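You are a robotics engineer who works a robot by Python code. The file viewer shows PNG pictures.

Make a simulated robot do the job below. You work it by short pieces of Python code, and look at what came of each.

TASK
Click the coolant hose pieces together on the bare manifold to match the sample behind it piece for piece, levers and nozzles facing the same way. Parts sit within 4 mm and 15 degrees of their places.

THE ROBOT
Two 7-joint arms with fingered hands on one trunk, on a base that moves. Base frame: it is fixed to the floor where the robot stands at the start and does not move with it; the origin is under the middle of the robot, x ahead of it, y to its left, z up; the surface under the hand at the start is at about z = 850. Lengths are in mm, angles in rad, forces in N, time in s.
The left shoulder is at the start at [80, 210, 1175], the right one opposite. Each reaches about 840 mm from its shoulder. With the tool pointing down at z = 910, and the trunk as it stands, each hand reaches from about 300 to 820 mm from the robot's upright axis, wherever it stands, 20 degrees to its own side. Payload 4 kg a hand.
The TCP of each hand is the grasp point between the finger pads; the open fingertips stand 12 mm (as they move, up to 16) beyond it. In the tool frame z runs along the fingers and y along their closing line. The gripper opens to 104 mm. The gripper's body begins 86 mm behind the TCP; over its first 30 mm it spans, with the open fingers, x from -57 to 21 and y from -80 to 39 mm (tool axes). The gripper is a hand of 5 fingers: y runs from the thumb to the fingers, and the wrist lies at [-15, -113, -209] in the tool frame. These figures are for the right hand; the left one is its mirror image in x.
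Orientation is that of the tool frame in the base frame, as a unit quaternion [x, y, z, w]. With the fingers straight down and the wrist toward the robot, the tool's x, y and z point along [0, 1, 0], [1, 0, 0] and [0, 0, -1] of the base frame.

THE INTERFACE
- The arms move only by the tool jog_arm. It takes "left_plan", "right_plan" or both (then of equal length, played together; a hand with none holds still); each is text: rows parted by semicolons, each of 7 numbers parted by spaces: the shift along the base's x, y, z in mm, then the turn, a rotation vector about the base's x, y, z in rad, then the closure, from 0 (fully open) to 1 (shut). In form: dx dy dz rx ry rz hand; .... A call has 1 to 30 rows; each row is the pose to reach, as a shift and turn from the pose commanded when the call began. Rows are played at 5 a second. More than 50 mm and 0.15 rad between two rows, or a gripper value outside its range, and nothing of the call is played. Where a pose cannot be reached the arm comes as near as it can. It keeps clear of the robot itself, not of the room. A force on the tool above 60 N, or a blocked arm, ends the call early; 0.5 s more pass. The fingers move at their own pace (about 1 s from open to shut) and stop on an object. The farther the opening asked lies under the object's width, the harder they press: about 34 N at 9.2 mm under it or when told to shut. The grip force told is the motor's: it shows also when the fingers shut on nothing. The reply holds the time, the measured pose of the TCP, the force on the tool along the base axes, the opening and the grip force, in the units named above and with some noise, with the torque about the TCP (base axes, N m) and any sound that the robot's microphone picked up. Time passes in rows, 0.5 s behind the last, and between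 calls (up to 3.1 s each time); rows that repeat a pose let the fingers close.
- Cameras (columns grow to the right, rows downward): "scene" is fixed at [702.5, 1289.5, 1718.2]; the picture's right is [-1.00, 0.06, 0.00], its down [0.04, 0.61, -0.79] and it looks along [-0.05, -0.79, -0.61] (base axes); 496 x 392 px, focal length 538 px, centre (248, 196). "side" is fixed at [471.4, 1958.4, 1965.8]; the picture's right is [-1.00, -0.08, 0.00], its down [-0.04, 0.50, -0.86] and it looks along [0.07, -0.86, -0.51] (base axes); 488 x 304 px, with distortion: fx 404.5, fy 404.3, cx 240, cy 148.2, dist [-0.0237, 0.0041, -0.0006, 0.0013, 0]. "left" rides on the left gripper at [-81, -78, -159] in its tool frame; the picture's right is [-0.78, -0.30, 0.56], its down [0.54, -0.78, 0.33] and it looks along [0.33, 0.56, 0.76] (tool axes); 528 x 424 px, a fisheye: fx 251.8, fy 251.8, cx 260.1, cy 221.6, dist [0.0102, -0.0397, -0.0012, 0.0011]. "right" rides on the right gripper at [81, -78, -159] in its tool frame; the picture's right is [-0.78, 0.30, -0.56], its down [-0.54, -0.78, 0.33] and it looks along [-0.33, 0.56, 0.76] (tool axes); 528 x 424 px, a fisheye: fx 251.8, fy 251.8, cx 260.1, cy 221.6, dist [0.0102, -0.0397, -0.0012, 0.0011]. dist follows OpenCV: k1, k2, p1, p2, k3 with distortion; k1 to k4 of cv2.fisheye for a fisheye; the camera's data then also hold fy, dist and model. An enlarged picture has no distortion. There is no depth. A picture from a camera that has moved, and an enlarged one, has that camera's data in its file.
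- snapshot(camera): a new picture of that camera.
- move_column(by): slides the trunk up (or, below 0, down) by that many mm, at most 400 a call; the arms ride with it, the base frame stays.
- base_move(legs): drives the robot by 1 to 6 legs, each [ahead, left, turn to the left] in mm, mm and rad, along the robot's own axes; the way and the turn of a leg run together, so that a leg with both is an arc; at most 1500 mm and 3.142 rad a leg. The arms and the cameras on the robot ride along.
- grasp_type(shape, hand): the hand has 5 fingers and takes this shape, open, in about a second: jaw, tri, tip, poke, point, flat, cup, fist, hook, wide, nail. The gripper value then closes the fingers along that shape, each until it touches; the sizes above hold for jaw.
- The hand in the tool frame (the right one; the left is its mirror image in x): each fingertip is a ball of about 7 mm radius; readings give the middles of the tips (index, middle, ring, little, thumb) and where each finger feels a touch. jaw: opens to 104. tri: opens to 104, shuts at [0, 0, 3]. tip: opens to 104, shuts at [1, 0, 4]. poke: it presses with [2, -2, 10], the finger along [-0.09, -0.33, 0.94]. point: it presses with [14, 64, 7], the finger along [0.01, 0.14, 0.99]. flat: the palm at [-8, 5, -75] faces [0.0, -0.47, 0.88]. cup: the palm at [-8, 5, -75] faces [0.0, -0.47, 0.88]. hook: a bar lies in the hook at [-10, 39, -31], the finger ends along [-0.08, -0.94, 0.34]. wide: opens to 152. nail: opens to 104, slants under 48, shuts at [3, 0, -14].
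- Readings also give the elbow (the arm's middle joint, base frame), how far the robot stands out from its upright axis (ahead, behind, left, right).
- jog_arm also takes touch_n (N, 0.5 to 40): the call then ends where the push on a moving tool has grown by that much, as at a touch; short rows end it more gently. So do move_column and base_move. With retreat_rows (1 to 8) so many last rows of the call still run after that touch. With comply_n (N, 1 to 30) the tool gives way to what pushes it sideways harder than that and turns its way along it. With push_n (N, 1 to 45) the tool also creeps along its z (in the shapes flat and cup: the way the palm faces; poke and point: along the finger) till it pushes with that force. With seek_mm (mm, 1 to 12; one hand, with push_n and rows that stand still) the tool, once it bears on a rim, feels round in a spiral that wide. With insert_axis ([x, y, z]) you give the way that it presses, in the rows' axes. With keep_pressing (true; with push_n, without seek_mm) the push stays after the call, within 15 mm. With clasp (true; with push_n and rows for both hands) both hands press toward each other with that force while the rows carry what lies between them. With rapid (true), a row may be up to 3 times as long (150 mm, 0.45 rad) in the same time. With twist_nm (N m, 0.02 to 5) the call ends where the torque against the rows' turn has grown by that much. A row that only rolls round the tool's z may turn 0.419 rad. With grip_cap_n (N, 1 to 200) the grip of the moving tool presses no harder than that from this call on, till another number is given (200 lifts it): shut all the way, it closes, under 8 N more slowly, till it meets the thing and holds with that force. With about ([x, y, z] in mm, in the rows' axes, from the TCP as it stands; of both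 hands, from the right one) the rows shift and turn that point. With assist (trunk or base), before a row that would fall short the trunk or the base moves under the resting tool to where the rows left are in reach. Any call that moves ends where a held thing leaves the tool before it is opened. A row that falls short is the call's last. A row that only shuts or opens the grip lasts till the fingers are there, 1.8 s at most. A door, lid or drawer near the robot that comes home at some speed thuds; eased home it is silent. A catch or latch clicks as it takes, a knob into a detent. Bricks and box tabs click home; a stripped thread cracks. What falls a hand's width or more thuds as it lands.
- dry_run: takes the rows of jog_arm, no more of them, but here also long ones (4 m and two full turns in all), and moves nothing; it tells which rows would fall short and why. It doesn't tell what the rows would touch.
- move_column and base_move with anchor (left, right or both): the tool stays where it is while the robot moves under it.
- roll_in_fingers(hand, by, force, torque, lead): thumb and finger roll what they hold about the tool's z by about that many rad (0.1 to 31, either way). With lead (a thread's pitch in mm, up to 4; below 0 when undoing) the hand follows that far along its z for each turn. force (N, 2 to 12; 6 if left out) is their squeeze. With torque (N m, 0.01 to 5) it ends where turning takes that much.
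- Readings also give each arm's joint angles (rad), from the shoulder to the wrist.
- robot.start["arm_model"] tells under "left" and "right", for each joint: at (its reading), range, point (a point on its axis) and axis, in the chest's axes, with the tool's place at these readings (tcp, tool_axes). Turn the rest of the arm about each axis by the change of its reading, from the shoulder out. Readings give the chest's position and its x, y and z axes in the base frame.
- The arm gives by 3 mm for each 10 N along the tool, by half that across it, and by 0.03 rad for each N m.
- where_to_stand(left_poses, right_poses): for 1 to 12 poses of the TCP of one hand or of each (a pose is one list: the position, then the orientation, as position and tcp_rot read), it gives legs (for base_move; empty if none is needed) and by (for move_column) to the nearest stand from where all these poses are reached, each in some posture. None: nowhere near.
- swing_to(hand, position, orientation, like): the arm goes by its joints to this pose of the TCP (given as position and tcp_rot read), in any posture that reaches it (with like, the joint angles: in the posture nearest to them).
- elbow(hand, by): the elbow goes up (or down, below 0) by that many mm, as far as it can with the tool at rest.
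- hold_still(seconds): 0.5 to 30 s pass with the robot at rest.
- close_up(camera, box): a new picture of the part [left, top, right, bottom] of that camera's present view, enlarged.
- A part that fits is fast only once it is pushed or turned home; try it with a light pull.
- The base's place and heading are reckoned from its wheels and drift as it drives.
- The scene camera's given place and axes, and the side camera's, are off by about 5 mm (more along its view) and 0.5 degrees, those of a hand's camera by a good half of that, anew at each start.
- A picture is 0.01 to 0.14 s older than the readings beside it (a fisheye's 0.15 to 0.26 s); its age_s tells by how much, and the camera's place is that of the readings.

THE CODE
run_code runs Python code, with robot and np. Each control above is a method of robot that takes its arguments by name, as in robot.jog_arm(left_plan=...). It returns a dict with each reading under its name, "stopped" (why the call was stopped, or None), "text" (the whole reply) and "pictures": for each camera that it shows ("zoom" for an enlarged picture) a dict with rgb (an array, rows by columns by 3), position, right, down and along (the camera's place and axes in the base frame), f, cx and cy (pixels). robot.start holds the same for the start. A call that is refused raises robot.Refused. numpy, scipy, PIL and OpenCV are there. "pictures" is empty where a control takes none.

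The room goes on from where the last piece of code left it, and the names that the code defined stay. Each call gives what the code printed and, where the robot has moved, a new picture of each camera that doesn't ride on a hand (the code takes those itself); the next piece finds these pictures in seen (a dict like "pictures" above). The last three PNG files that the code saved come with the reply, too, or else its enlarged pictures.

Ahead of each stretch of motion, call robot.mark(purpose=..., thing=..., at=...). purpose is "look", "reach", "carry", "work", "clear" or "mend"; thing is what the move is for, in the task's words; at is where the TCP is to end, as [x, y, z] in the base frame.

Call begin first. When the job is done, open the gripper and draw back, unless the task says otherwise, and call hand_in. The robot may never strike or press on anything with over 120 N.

Request:
begin()

```text
The code runs in /workdir/runs/start0.
t: 0.0
left_position: [433.3, 418.7, 1081.1]
left_tcp_rot: [0.707, 0.707, -0.001, 0.0]
left_wrist_force: [-0.5, 0.2, 0.7]
left_wrist_torque: [-0.01, 0.0, 0.0]
left_finger_gap: 103.8
left_grasp_force: 0.1
left_shape: jaw
left_fingertips: [[-6.4, 57.8, 3.2], [11.4, 58.3, 4.5], [28.5, 59.7, -0.6], [42.5, 58.0, -18.4], [-0.4, -59.4, 1.9]]
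left_joint angles: [1.103, 1.089, -0.428, 1.785, 0.942, -2.014, -0.017]
left_elbow: [189.4, 444.7, 1019.2]
right_position: [591.4, -20.8, 1112.3]
right_tcp_rot: [0.707, 0.707, -0.002, 0.0]
right_wrist_force: [1.0, -0.1, -0.5]
right_wrist_torque: [-0.01, 0.03, 0.04]
right_finger_gap: 103.5
right_grasp_force: 0.0
right_shape: jaw
right_fingertips: [[5.8, 58.0, 2.5], [-10.8, 59.2, 3.8], [-28.2, 58.6, -0.1], [-43.2, 55.9, -19.0], [0.3, -59.2, 2.1]]
right_joint angles: [-0.044, 1.37, -0.609, 1.288, 0.387, -1.902, 0.644]
right_elbow: [372.5, -209.2, 1098.9]
trunk travel left (down, up): [-550.0, 290.0]
robot x, y, heading: [1.7, 1.4, 0.005]
stands out: [668.0, 270.0, 514.0, 276.0]
chest position: [3.6, 1.5, 1175.2]
chest axes: [[1.0, 0.0, -0.0028], [0.0, 1.0, -0.0013], [0.0028, 0.0013, 1.0]]
at 0 s; pictures: scene, side
```

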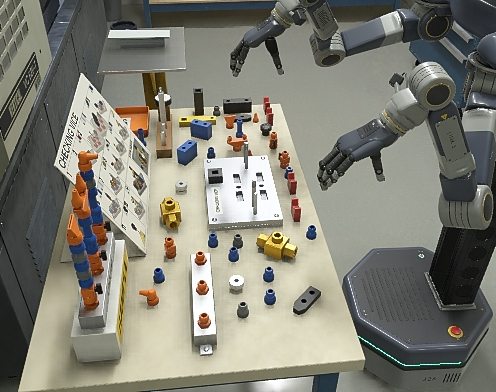

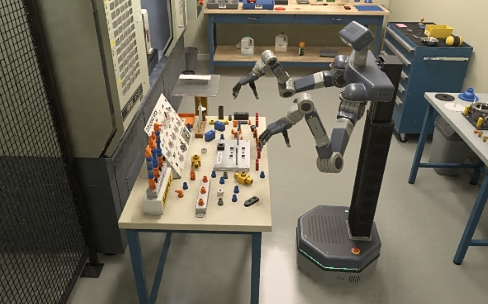

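```python
from PIL import Image
import cv2, json
def save(p,name):
    Image.fromarray(p['rgb']).save(name)
print(robot.start.keys())
for k,v in robot.start['pictures'].items():
    print(k,{a:b for a,b in v.items() if a!='rgb'})
r=robot.close_up(camera='scene',box=[50,140,150,370]); z1=r['pictures']['zoom']; save(z1,'z1.png'); print(z1['rgb'].shape,{a:b for a,b in z1.items() if a!='rgb'})
r=robot.close_up(camera='scene',box=[130,210,330,370]); z2=r['pictures']['zoom']; save(z2,'z2.png'); print(z2['rgb'].shape)
r=robot.close_up(camera='scene',box=[130,80,330,240]); z3=r['pictures']['zoom']; save(z3,'z3.png')
print(r['text'])
```

```text
dict_keys(['stopped', 'text', 't', 'left_position', 'left_tcp_rot', 'left_wrist_force', 'left_wrist_torque', 'left_finger_gap', 'left_grasp_force', 'left_shape', 'left_fingertips', 'left_joint angles', 'left_elbow', 'right_position', 'right_tcp_rot', 'right_wrist_force', 'right_wrist_torque', 'right_finger_gap', 'right_grasp_force', 'right_shape', 'right_fingertips', 'right_joint angles', 'right_elbow', 'trunk travel left (down, up)', 'robot x, y, heading', 'stands out', 'chest position', 'chest axes', 'pictures', 'arm_model'])
scene {'position': array([ 702.5, 1289.5, 1718.2]), 'right': array([-0.9982,  0.0607,  0.    ]), 'down': array([ 0.0371,  0.6103, -0.7913]), 'along': array([-0.048 , -0.7898, -0.6115]), 'f': 538.5, 'cx': 248.0, 'cy': 196.0, 'age_s': 0.029}
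right {'position': array([ 513.5,   60.4, 1271.7]), 'right': array([ 0.2969, -0.7756,  0.557 ]), 'down': array([-0.7768, -0.5354, -0.3315]), 'along': array([ 0.5553, -0.3343, -0.7615]), 'f': 251.8, 'cx': 260.1, 'cy': 221.6, 'fy': 251.8, 'dist': array([ 0.0102, -0.0397, -0.0012,  0.0011]), 'model': 'fisheye', 'age_s': 0.234}
left {'position': array([ 356.8,  338.3, 1239.7]), 'right': array([-0.2969, -0.7764, -0.5561]), 'down': array([-0.7768,  0.535 , -0.3323]), 'along': array([ 0.5554,  0.3333, -0.7619]), 'f': 251.8, 'cx': 260.1, 'cy': 221.6, 'fy': 251.8, 'dist': array([ 0.0102, -0.0397, -0.0012,  0.0011]), 'model': 'fisheye', 'age_s': 0.191}
side {'position': array([ 471.4, 1958.4, 1965.8]), 'right': array([-0.9967, -0.0816,  0.    ]), 'down': array([-0.0412,  0.5041, -0.8627]), 'along': array([ 0.0704, -0.8598, -0.5057]), 'f': 404.5, 'cx': 240.0, 'cy': 148.2, 'fy': 404.3, 'dist': array([-0.0237,  0.0041, -0.0006,  0.0013,  0.    ]), 'model': 'radial', 'age_s': 0.043}
(392, 496, 3) {'position': array([ 702.5, 1289.5, 1718.2]), 'right': array([-0.9982,  0.0607,  0.    ]), 'down': array([ 0.0371,  0.6103, -0.7913]), 'along': array([-0.048 , -0.7898, -0.6115]), 'f': 917.8, 'cx': 422.7, 'cy': 95.4, 'age_s': 0.029}
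(392, 496, 3)
2.45 times; it has an f, cx and cy of its own
at 0 s; pictures: z1.png, z2.png, z3.png
```

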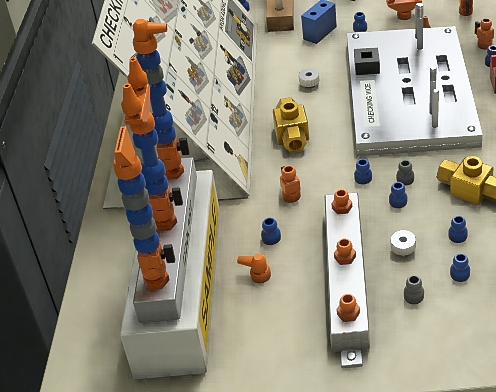

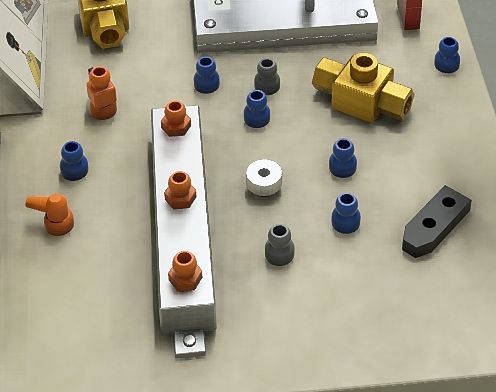

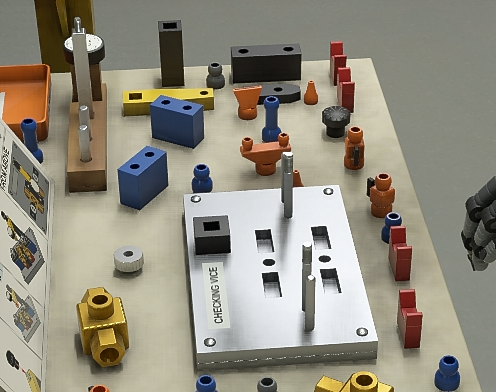

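```python
def up(p,name,s=2):
    im=Image.fromarray(p['rgb']); im.resize((im.width*s,im.height*s),Image.LANCZOS).save(name)
r=robot.close_up(camera='scene',box=[50,140,130,240]); za=r['pictures']['zoom']; up(za,'z1.png')
r=robot.close_up(camera='scene',box=[50,230,130,330]); zb=r['pictures']['zoom']; up(zb,'z2.png')
r=robot.snapshot(camera='left'); L0=r['pictures']['left']; up(L0,'z3.png')
```

```text
at 0 s; pictures: z1.png, z2.png, z3.png
```

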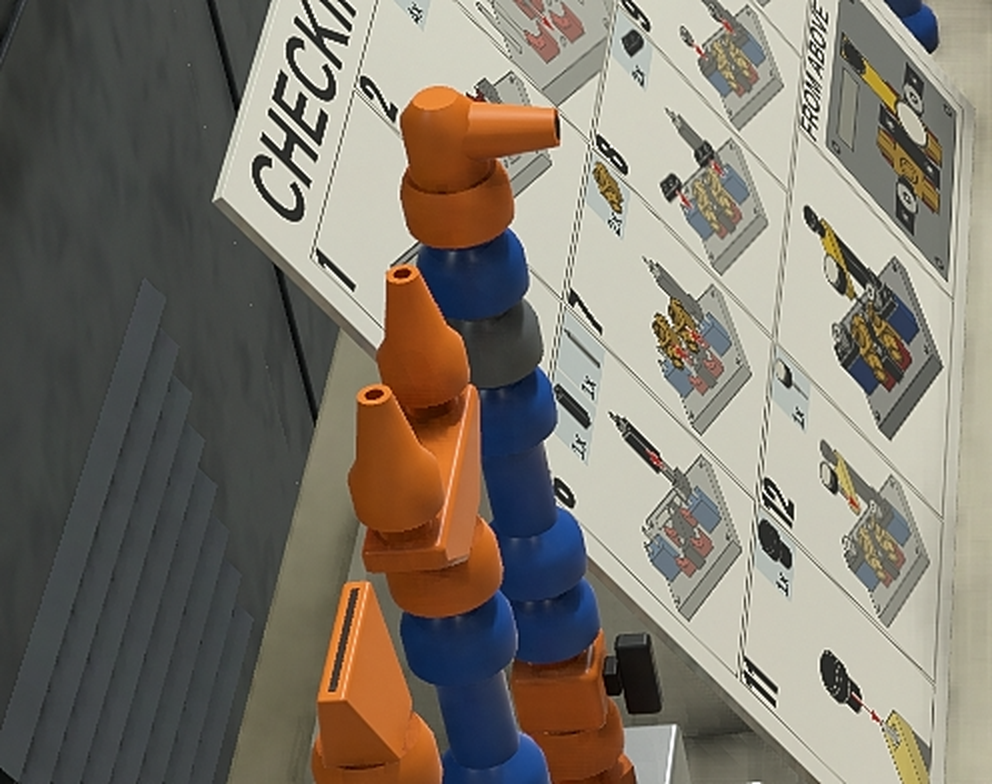

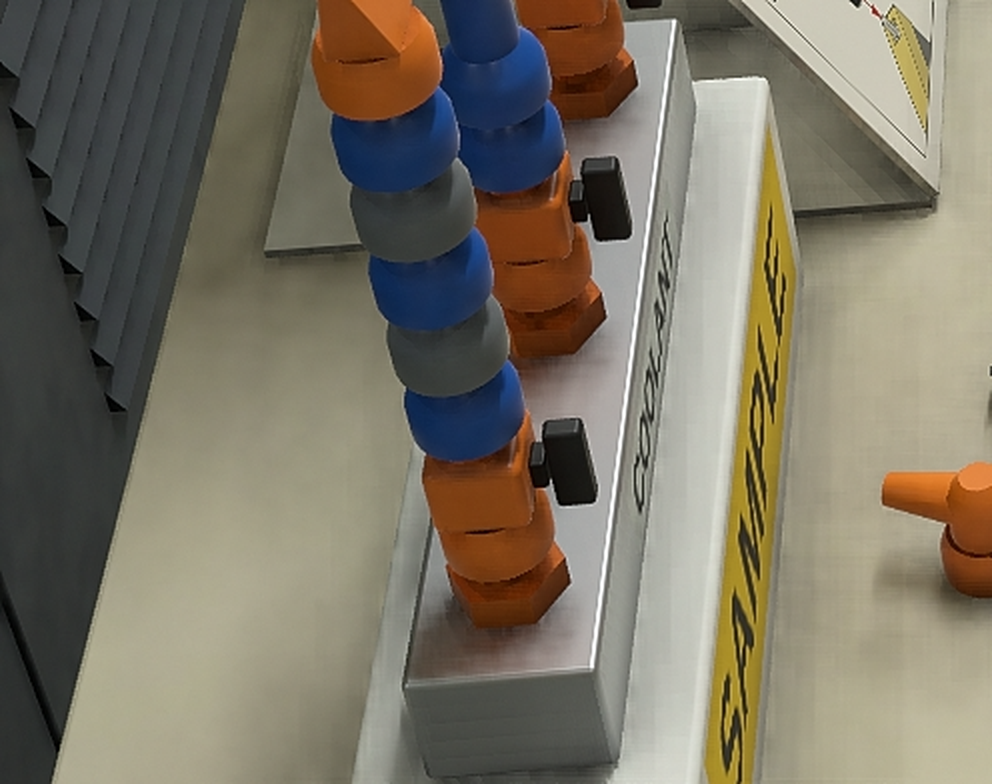

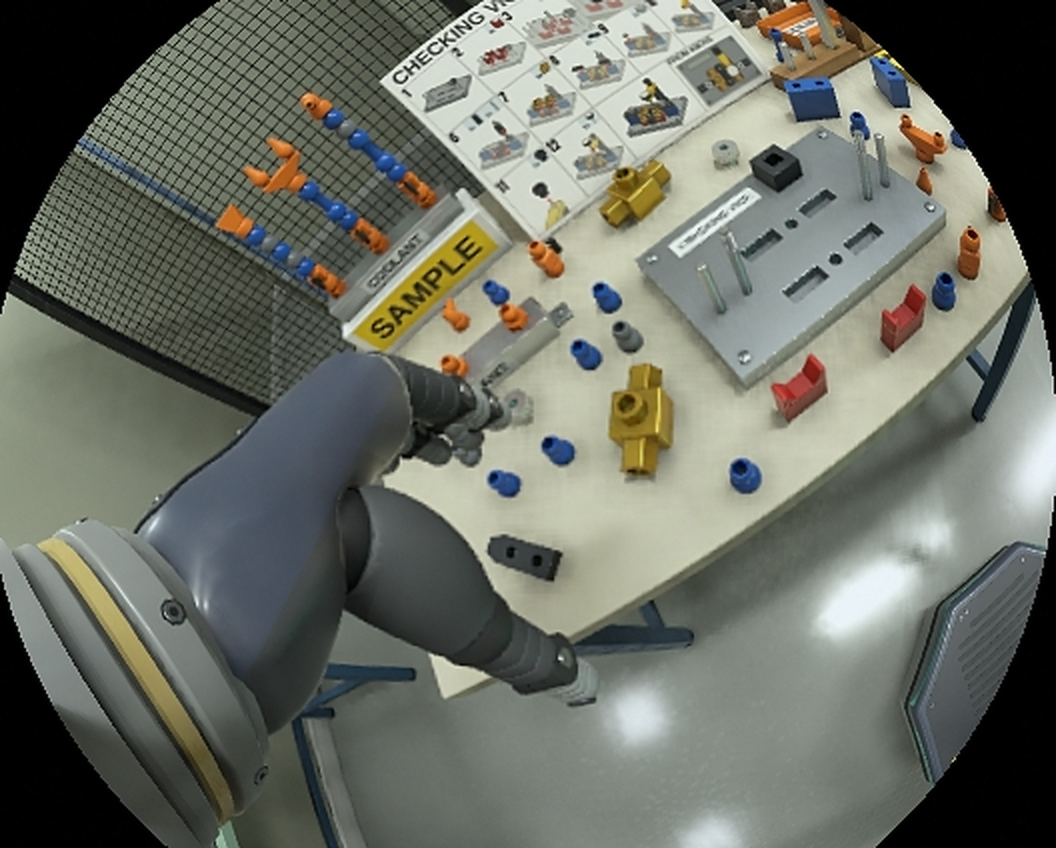

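```python
r=robot.close_up(camera='left',box=[95,35,245,165]); zL=r['pictures']['zoom']; up(zL,'z1.png'); print({a:b for a,b in zL.items() if a!='rgb'})
r=robot.snapshot(camera='right'); R0=r['pictures']['right']; up(R0,'z2.png')
r=robot.close_up(camera='side',box=[135,110,205,225]); zs=r['pictures']['zoom']; up(zs,'z3.png')
```

```text
{'position': array([ 356.8,  338.3, 1239.7]), 'right': array([-0.2969, -0.7764, -0.5561]), 'down': array([-0.7768,  0.535 , -0.3323]), 'along': array([ 0.5554,  0.3333, -0.7619]), 'f': 514.8, 'cx': 559.4, 'cy': 638.9, 'age_s': 0.191}
at 0 s; pictures: z1.png, z2.png, z3.png
```

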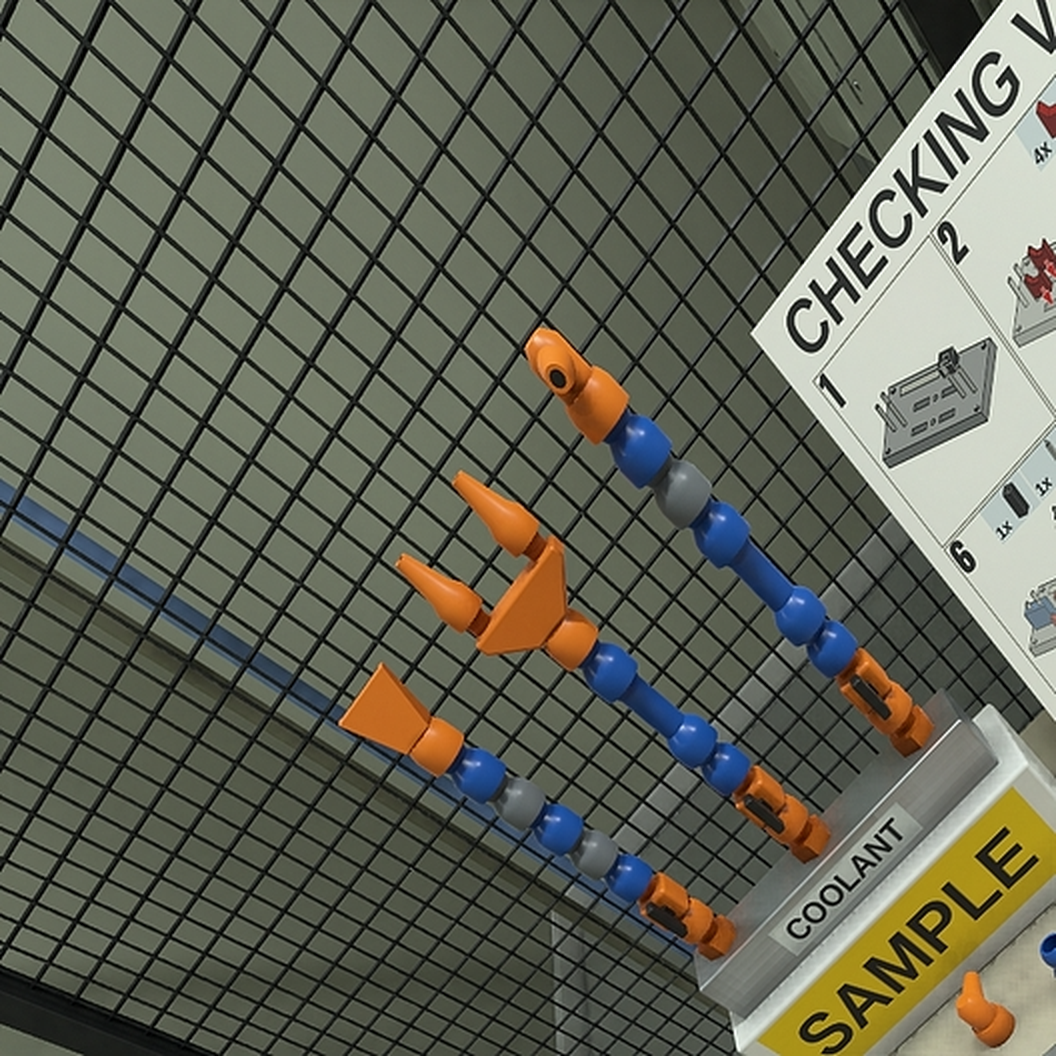

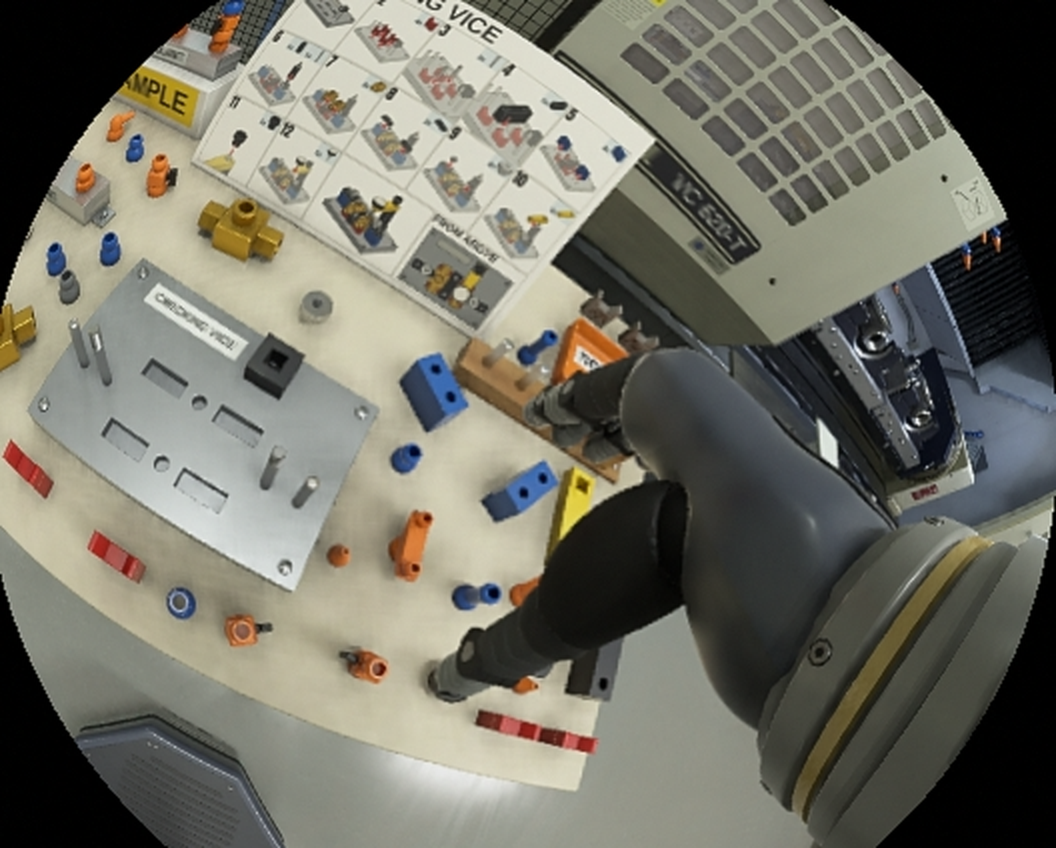

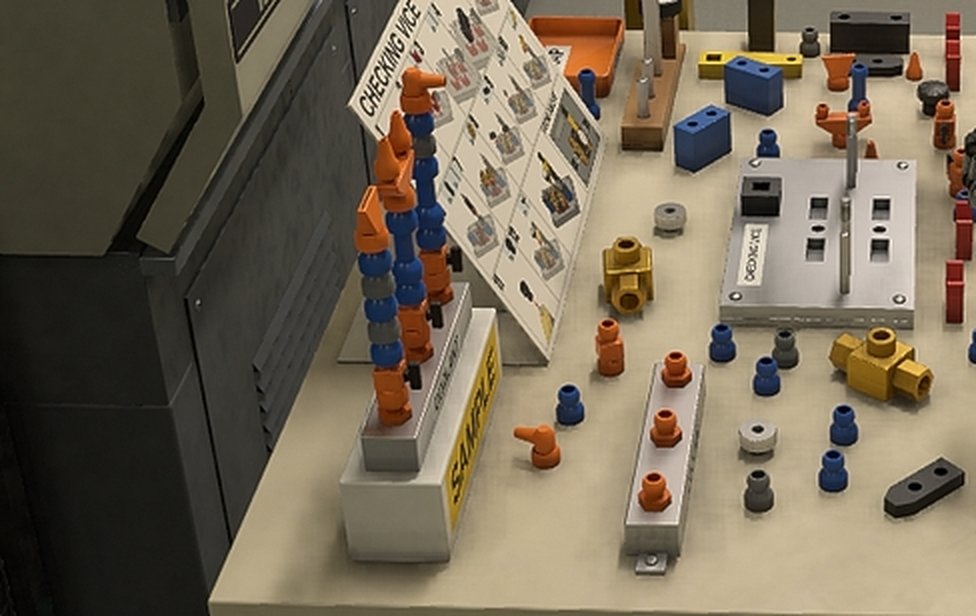

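```python
import pickle, os
from scipy.spatial.transform import Rotation as Rot
from scipy.optimize import least_squares
PICS={}
def zoom(cam,box,key=None):
    r=robot.close_up(camera=cam,box=[float(b) for b in box]); p=r['pictures']['zoom']; p['cam']=cam
    if key: PICS[key]=p
    return p
def Rc(p):
    R=np.array([p['right'],p['down'],p['along']]); U,S,Vt=np.linalg.svd(R); return U@Vt
def proj(p,X):
    X=np.atleast_2d(np.array(X,float)); c=(X-p['position'])@Rc(p).T
    if p.get('model')=='fisheye':
        r=np.hypot(c[:,0],c[:,1]); th=np.arctan2(r,c[:,2]); k=p['dist']
        td=th*(1+k[0]*th**2+k[1]*th**4+k[2]*th**6+k[3]*th**8)
        return np.stack([p['cx']+p['f']*td*c[:,0]/r,p['cy']+p['fy']*td*c[:,1]/r],1)
    x=c[:,0]/c[:,2]; y=c[:,1]/c[:,2]
    if p.get('model')=='radial':
        k1,k2,p1,p2,k3=p['dist']; r2=x*x+y*y; g=1+k1*r2+k2*r2**2+k3*r2**3
        x,y=x*g+2*p1*x*y+p2*(r2+2*x*x), y*g+p1*(r2+2*y*y)+2*p2*x*y
    return np.stack([p['cx']+p['f']*x,p['cy']+p.get('fy',p['f'])*y],1)
def ray(p,uv):
    u,v=uv; x=(u-p['cx'])/p['f']; y=(v-p['cy'])/p.get('fy',p['f'])
    if p.get('model')=='fisheye':
        td=np.hypot(x,y); k=p['dist']; th=td
        for i in range(30): th=td/(1+k[0]*th**2+k[1]*th**4+k[2]*th**6+k[3]*th**8)
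        d=np.array([np.sin(th)*x/td,np.sin(th)*y/td,np.cos(th)])
    else:
        d=np.array([x,y,1.]); d/=np.linalg.norm(d)
    return Rc(p).T@d
def onz(p,uv,z):
    d=ray(p,uv); return p['position']+d*(z-p['position'][2])/d[2]
def tri(obs):
    A=np.zeros((3,3)); b=np.zeros(3)
    for p,uv in obs:
        d=ray(p,uv); M=np.eye(3)-np.outer(d,d); A+=M; b+=M@p['position']
    X=np.linalg.solve(A,b)
    return X,[round(float(np.linalg.norm(np.cross(X-p['position'],ray(p,uv)))),1) for p,uv in obs]
np.set_printoptions(precision=2,suppress=True,linewidth=160)
S0=robot.start['pictures']['scene']; D0=robot.start['pictures']['side']
a=zoom('left',[105,98,178,158],'sA'); up(a,'z1.png')
b=zoom('left',[120,65,200,135],'sB'); up(b,'z2.png')
c=zoom('left',[146,42,222,110],'sC'); up(c,'z3.png')
for n,uv in dict(m1=(201,261),m2=(202,290),m3=(203,322)).items(): print(n,onz(S0,uv,885))
for n,uv in dict(b1=(158,277),b2=(213,243),b3=(233,257),b4=(269,277),b5=(269,300),b6=(311,235),b7=(211,155),b8=(289,175),g1=(238,244),g2=(243,312),g3=(217,113),l1=(239,134),l2=(142,143),v1=(170,254),v2=(284,165),v3=(273,146),flat=(229,126),Y=(237,149),r1=(255,121),r2=(249,157),el=(153,301)).items(): print(n,onz(S0,uv,855))
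```

```text
m1 [753.86 439.25 885.  ]
m2 [751.11 524.24 885.  ]
m3 [748.6  607.46 885.  ]
b1 [849.49 452.68 855.  ]
b2 [728.   350.23 855.  ]
b3 [682.79 400.1  855.  ]
b4 [606.36 467.47 855.  ]
b5 [612.4  533.26 855.  ]
b6 [493.27 336.27 855.  ]
b7 [730.29 -26.65 855.  ]
b8 [515.98  86.74 855.  ]
g1 [669.38 357.26 855.  ]
g2 [668.55 562.09 855.  ]
g3 [ 709.07 -275.34  855.  ]
l1 [ 643.44 -138.95  855.  ]
l2 [ 936.77 -104.73  855.  ]
v1 [827.1  381.47 855.  ]
v2 [524.22  37.36 855.  ]
v3 [545.58 -64.16 855.  ]
flat [ 672.59 -189.26  855.  ]
Y [653.38 -54.2  855.  ]
r1 [ 588.57 -215.65  855.  ]
r2 [620.63  -9.47 855.  ]
el [855.03 521.25 855.  ]
at 0 s; pictures: z1.png, z2.png, z3.png
```

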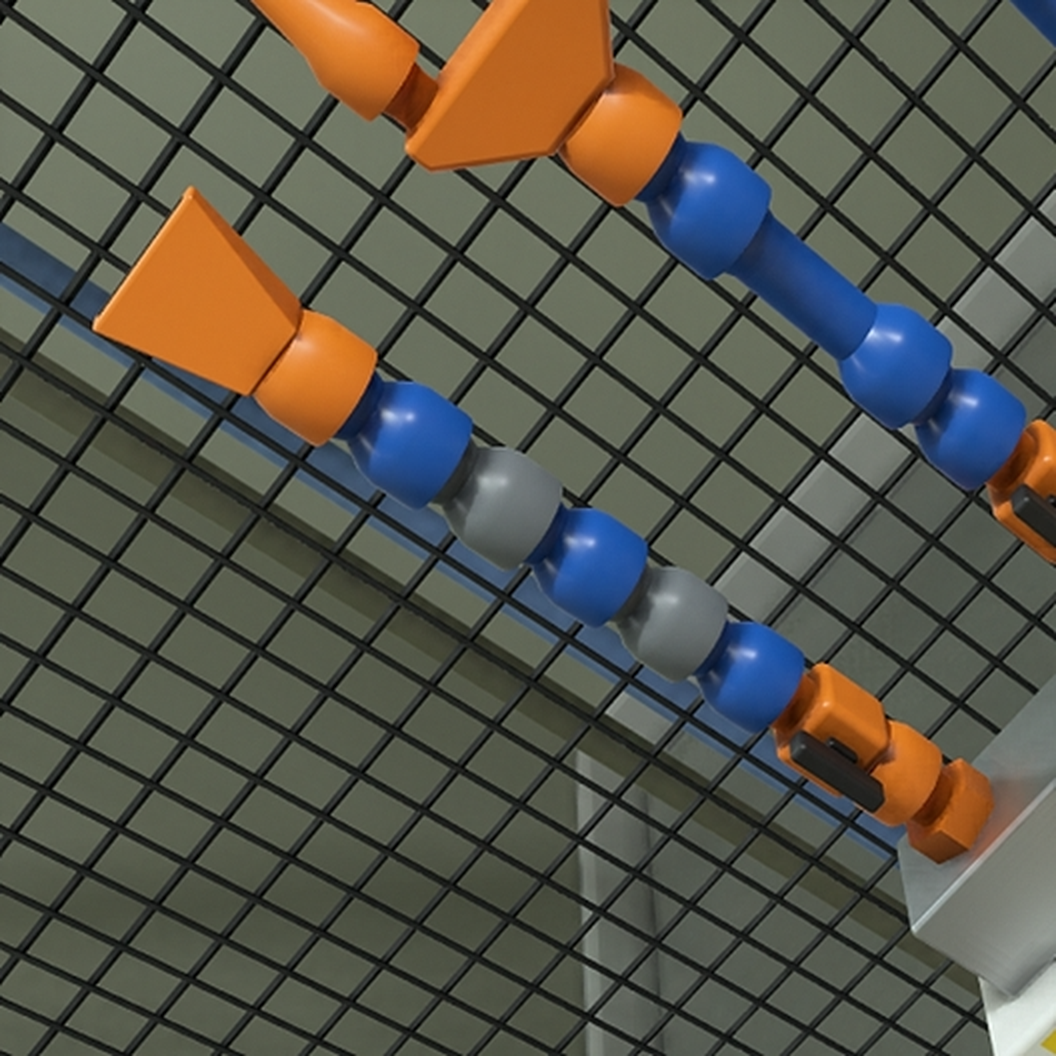

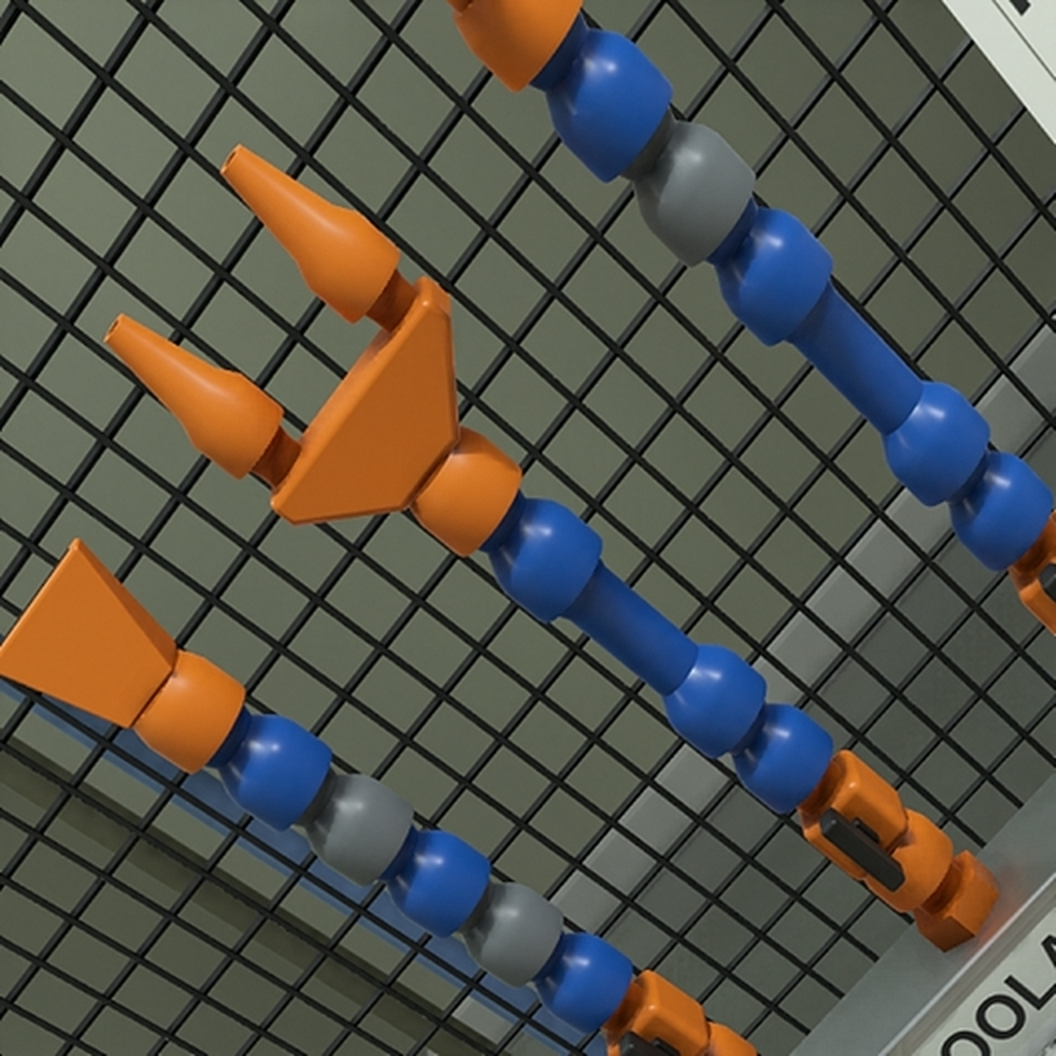

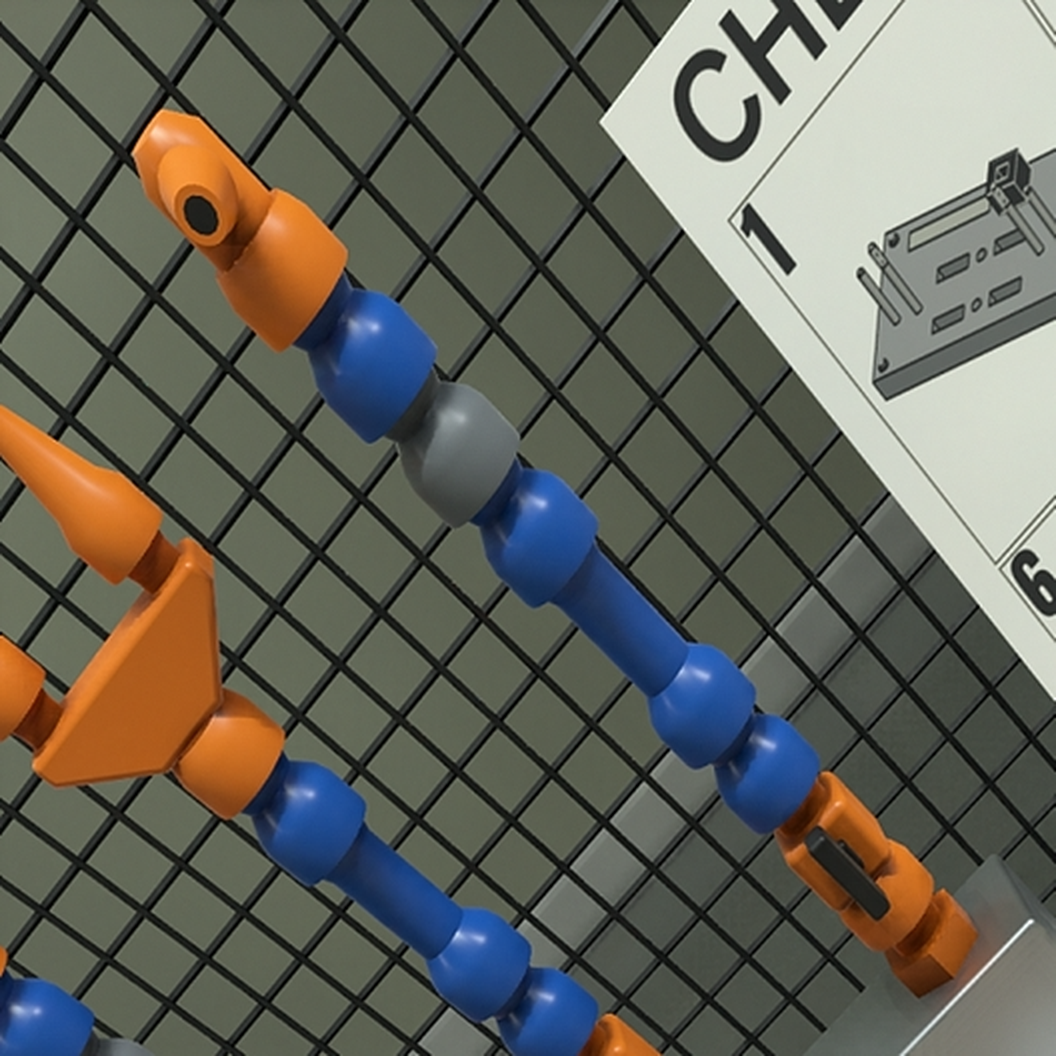

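```python
up(zoom('scene',[135,228,225,310],'s_a'),'z1.png')
up(zoom('scene',[215,225,325,320],'s_b'),'z2.png')
up(zoom('scene',[200,98,300,182],'s_c'),'z3.png')
```

```text
at 0 s; pictures: z1.png, z2.png, z3.png
```

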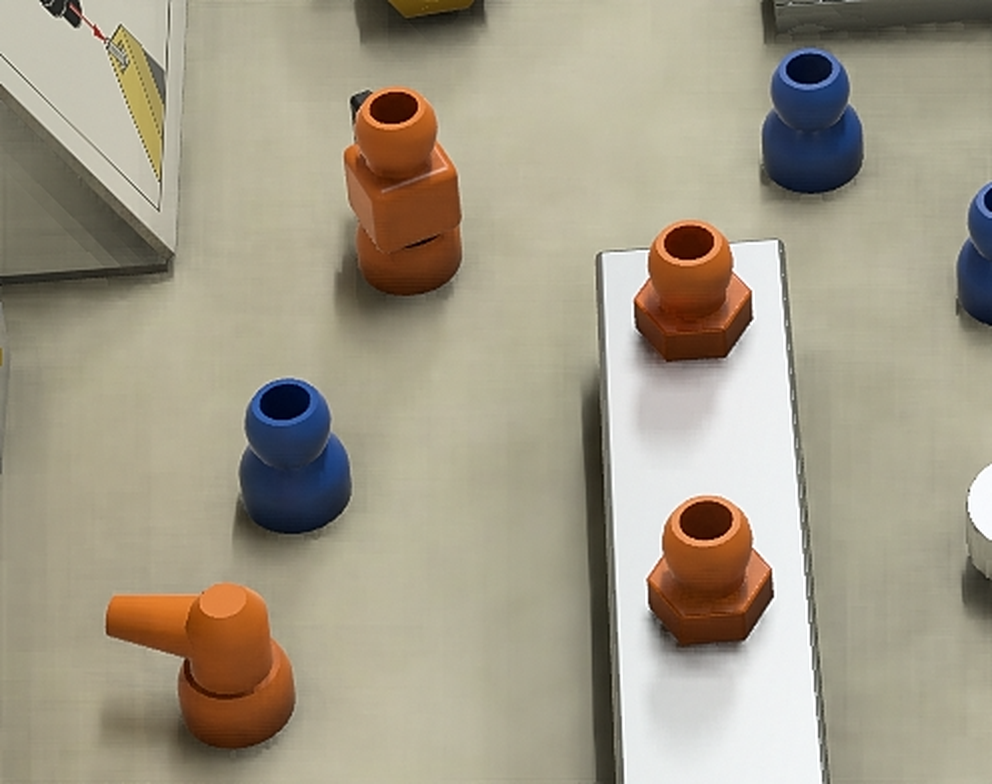

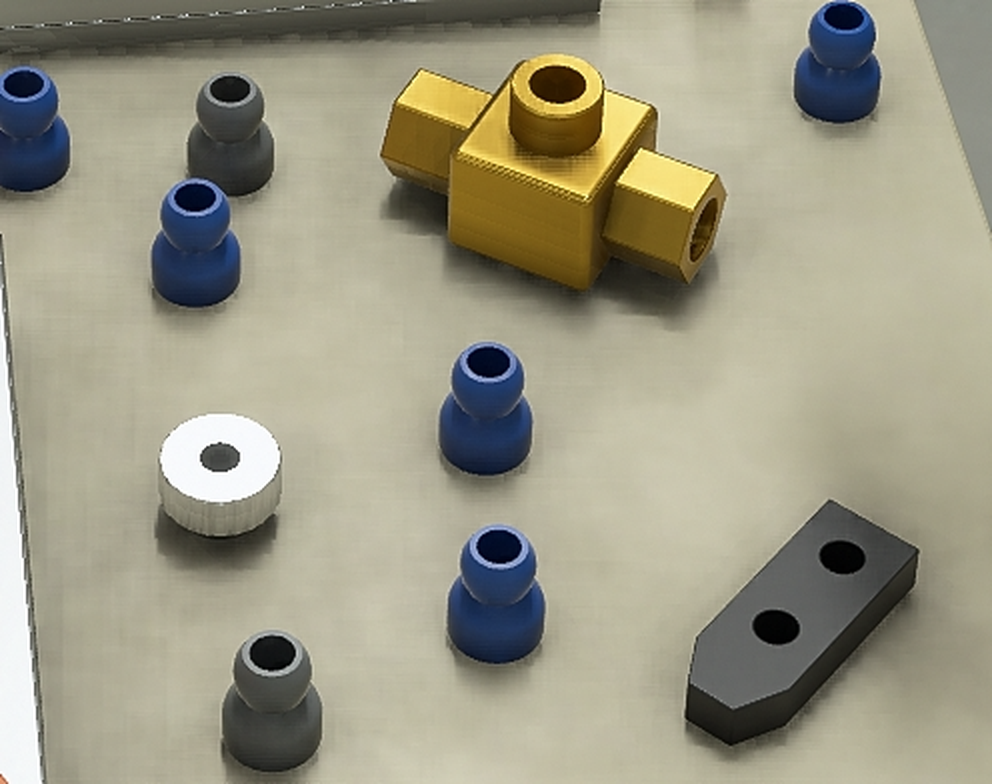

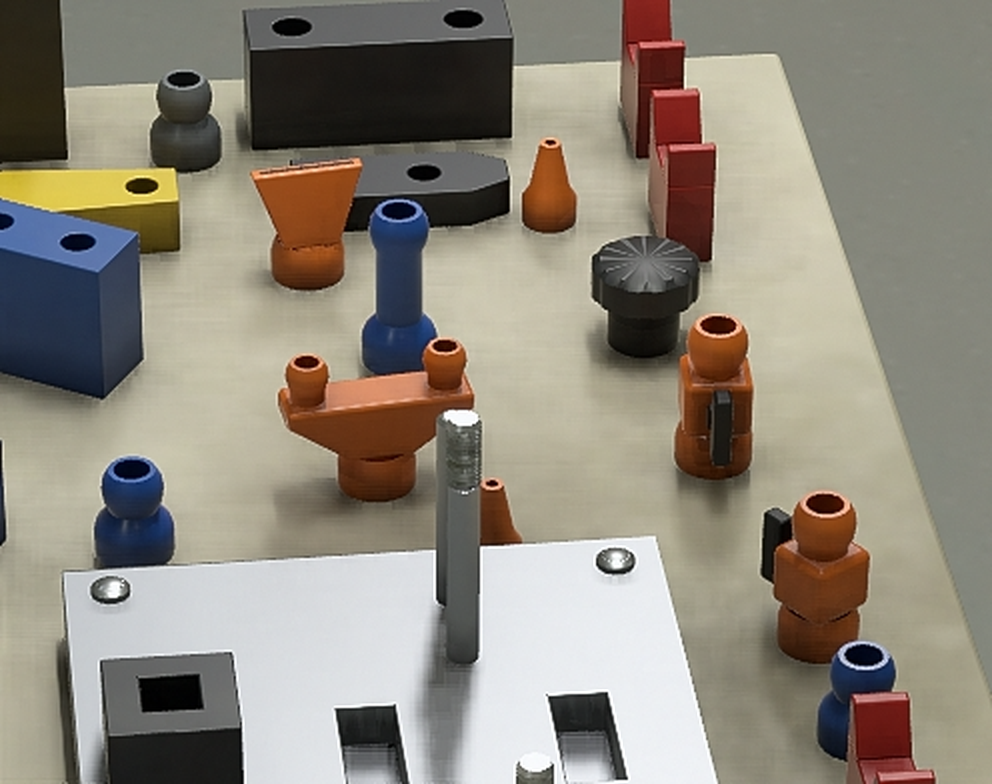

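```python
up(zoom('left',[212,112,322,200],'l_a'),'z1.png')
up(zoom('right',[150,215,280,350],'r_a'),'z2.png')
up(zoom('right',[240,140,320,220],'r_b'),'z3.png')
```

```text
at 0 s; pictures: z1.png, z2.png, z3.png
```

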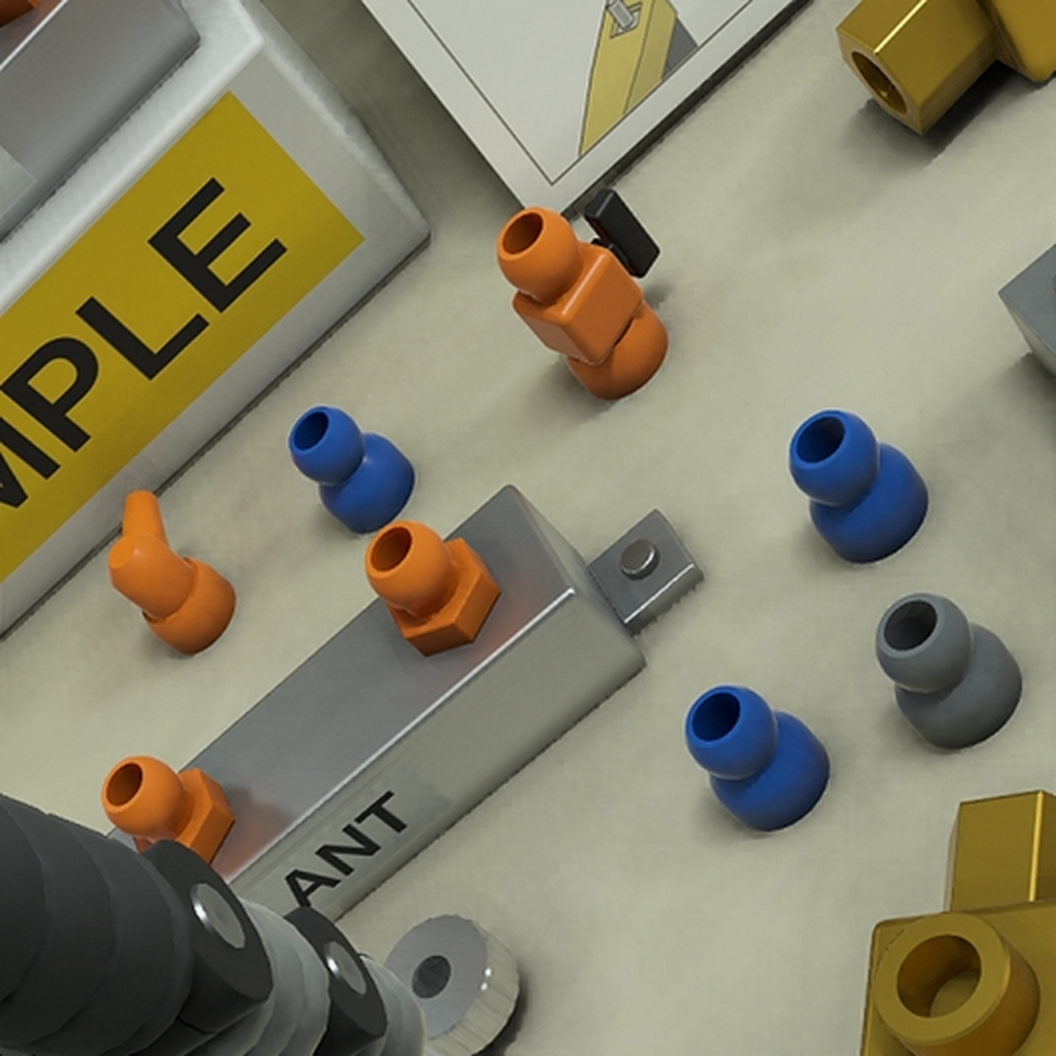

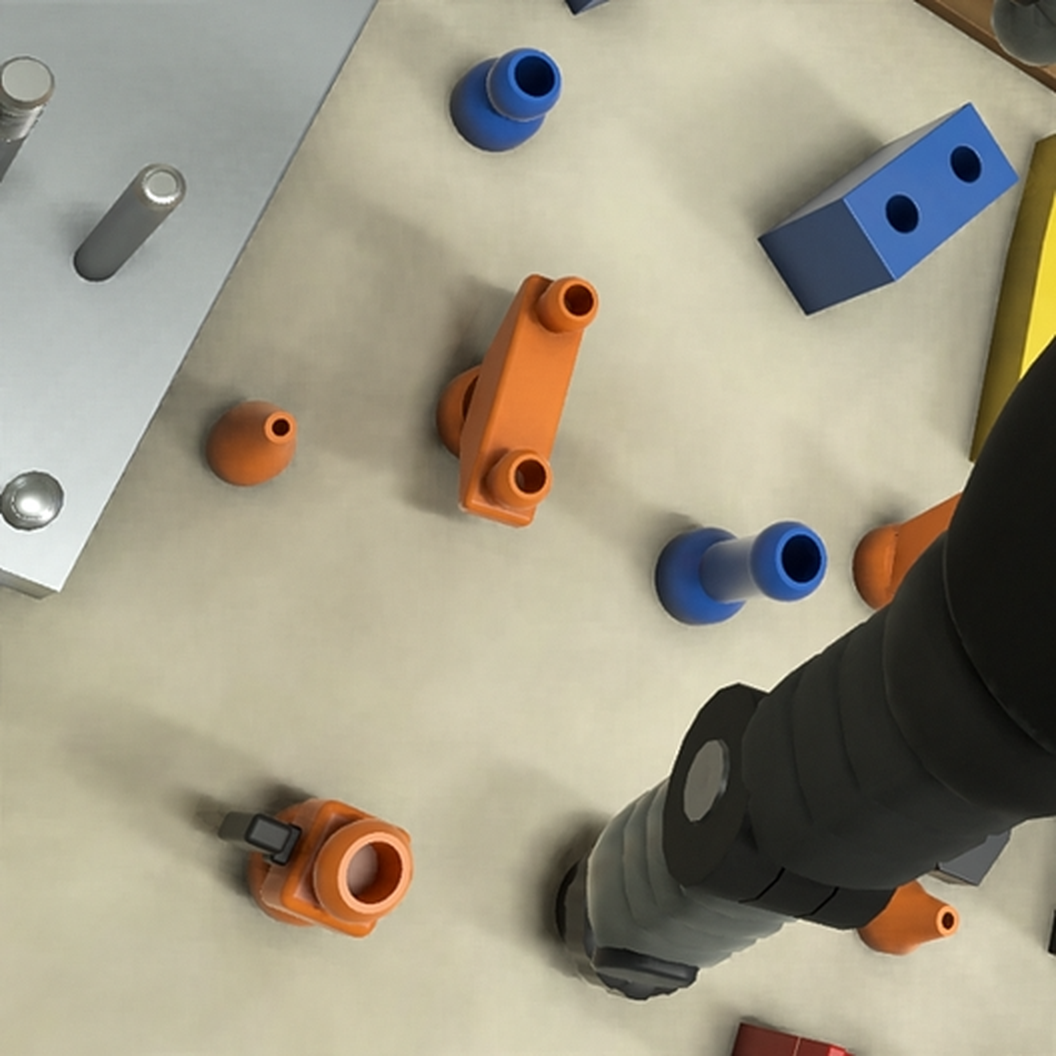

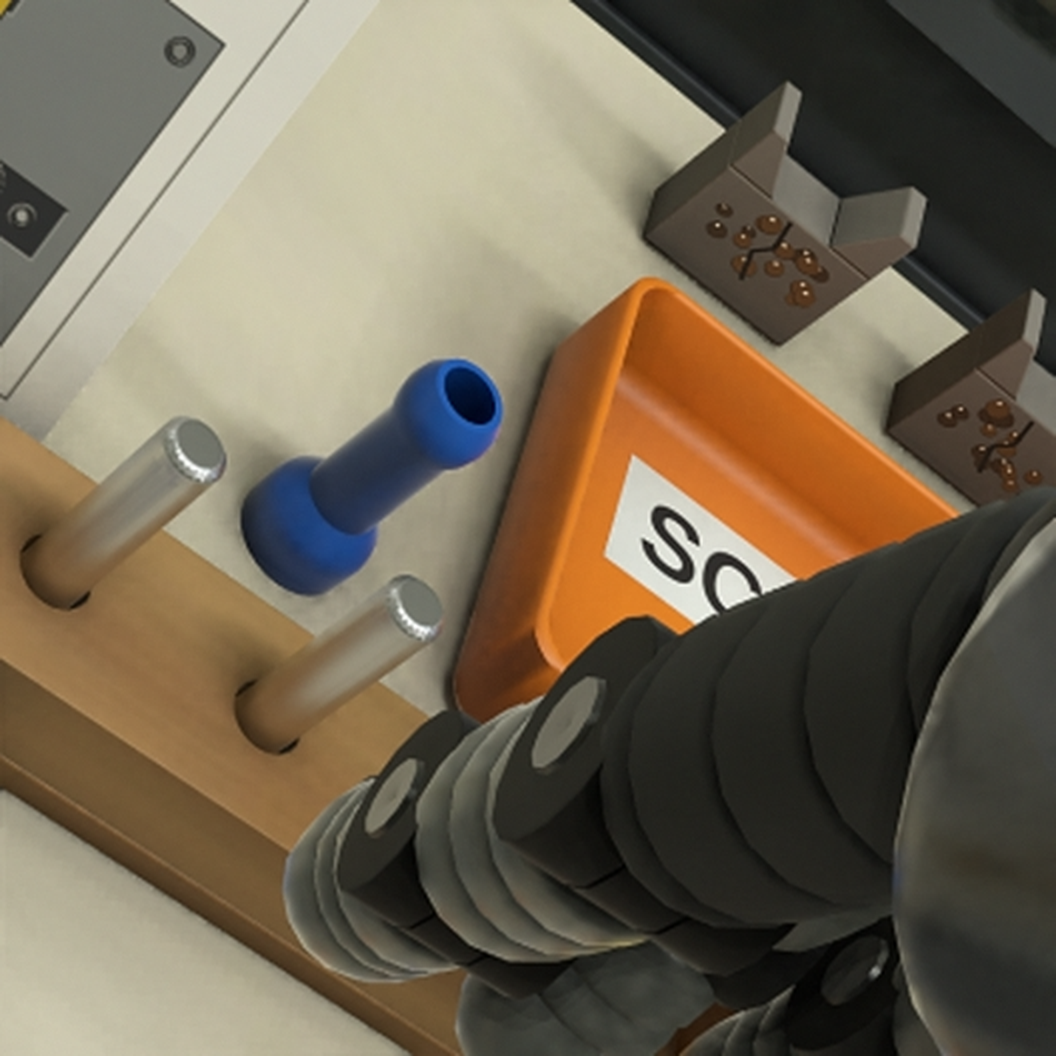

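```python
from scipy.ndimage import map_coordinates, gaussian_filter
from PIL import ImageDraw
def snap(cam):
    p=robot.snapshot(camera=cam)['pictures'][cam]; p['cam']=cam; return p
def zoom_at(base,X,half=30,minpx=None):
    X=np.array(X,float); d=X-base['position']; D=np.linalg.norm(d); d/=D
    a=np.cross(d,[0.3,0.2,1]); a/=np.linalg.norm(a); b=np.cross(d,a)
    P=np.array([X+half*(np.cos(t)*a+np.sin(t)*b) for t in np.linspace(0,6.28,16)])
    uv=proj(base,P); H,W=base['rgb'].shape[:2]
    l,t=uv.min(0); r,bt=uv.max(0)
    l=max(l,0);t=max(t,0);r=min(r,W);bt=min(bt,H)
    if r-l<8 or bt-t<8: return None
    return zoom(base['cam'],[l,t,r,bt])
def montage(ims,name,cols=4,size=260,labels=None):
    rows=(len(ims)+cols-1)//cols
    M=Image.new('RGB',(cols*size,rows*size))
    for i,im in enumerate(ims):
        if isinstance(im,np.ndarray): im=Image.fromarray(im)
        s=size/max(im.size); im=im.resize((int(im.width*s),int(im.height*s)),Image.LANCZOS)
        if labels: ImageDraw.Draw(im).text((3,3),labels[i],fill=(255,0,0))
        M.paste(im,((i%cols)*size,(i//cols)*size))
    M.save(name)
def h2(uv): return (uv[0]/2-0.25,uv[1]/2-0.25)
for n,o in dict(b2=[('s_a',(810,69)),('l_a',(823,437))],m1=[('s_a',(689,242)),('l_a',(391,547))],m2=[('s_a',(706,519)),('l_a',(122,784))],v1=[('s_a',(393,107)),('l_a',(522,231))],b1=[('s_a',(286,401)),('l_a',(311,432))],
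   b3=[('s_b',(195,197)),('l_a',(715,713))],g1=[('s_b',(229,88)),('l_a',(910,625))],
   b7=[('s_c',(131,469)),('r_a',(534,74))],l1=[('s_c',(399,210)),('r_a',(801,559))],v3=[('s_c',(717,325)),('r_a',(376,870))],r1=[('s_c',(550,143)),('r_a',(947,920))],r2=[('s_c',(492,484)),('r_a',(280,427))],Ya=[('s_c',(306,362)),('r_a',(577,299))],Yb=[('s_c',(444,346)),('r_a',(528,476))]).items():
    print(n,tri([(PICS[k],h2(uv)) for k,uv in o]))
```

```text
b2 (array([725.74, 353.4 , 879.49]), [2.8, 2.8])
m1 (array([752.37, 444.07, 909.66]), [3.1, 3.1])
m2 (array([747.45, 529.69, 910.15]), [3.5, 3.5])
v1 (array([822.96, 384.55, 900.01]), [3.3, 3.3])
b1 (array([843.99, 460.52, 880.36]), [3.9, 3.9])
b3 (array([679.35, 402.6 , 880.  ]), [2.9, 2.9])
g1 (array([667.84, 358.92, 879.7 ]), [3.3, 3.3])
b7 (array([727.52, -18.88, 881.5 ]), [2.6, 2.6])
l1 (array([ 639.22, -128.25,  906.87]), [2.9, 2.9])
v3 (array([542.82, -61.7 , 901.49]), [2.5, 2.5])
r1 (array([ 583.72, -214.35,  882.07]), [3.1, 3.1])
r2 (array([617.04,  -5.12, 881.27]), [2.6, 2.6])
Ya (array([672.07, -50.81, 898.33]), [2.8, 2.8])
Yb (array([628.51, -57.99, 898.39]), [2.9, 2.9])
at 0 s; pictures: none, as the robot has not moved
```

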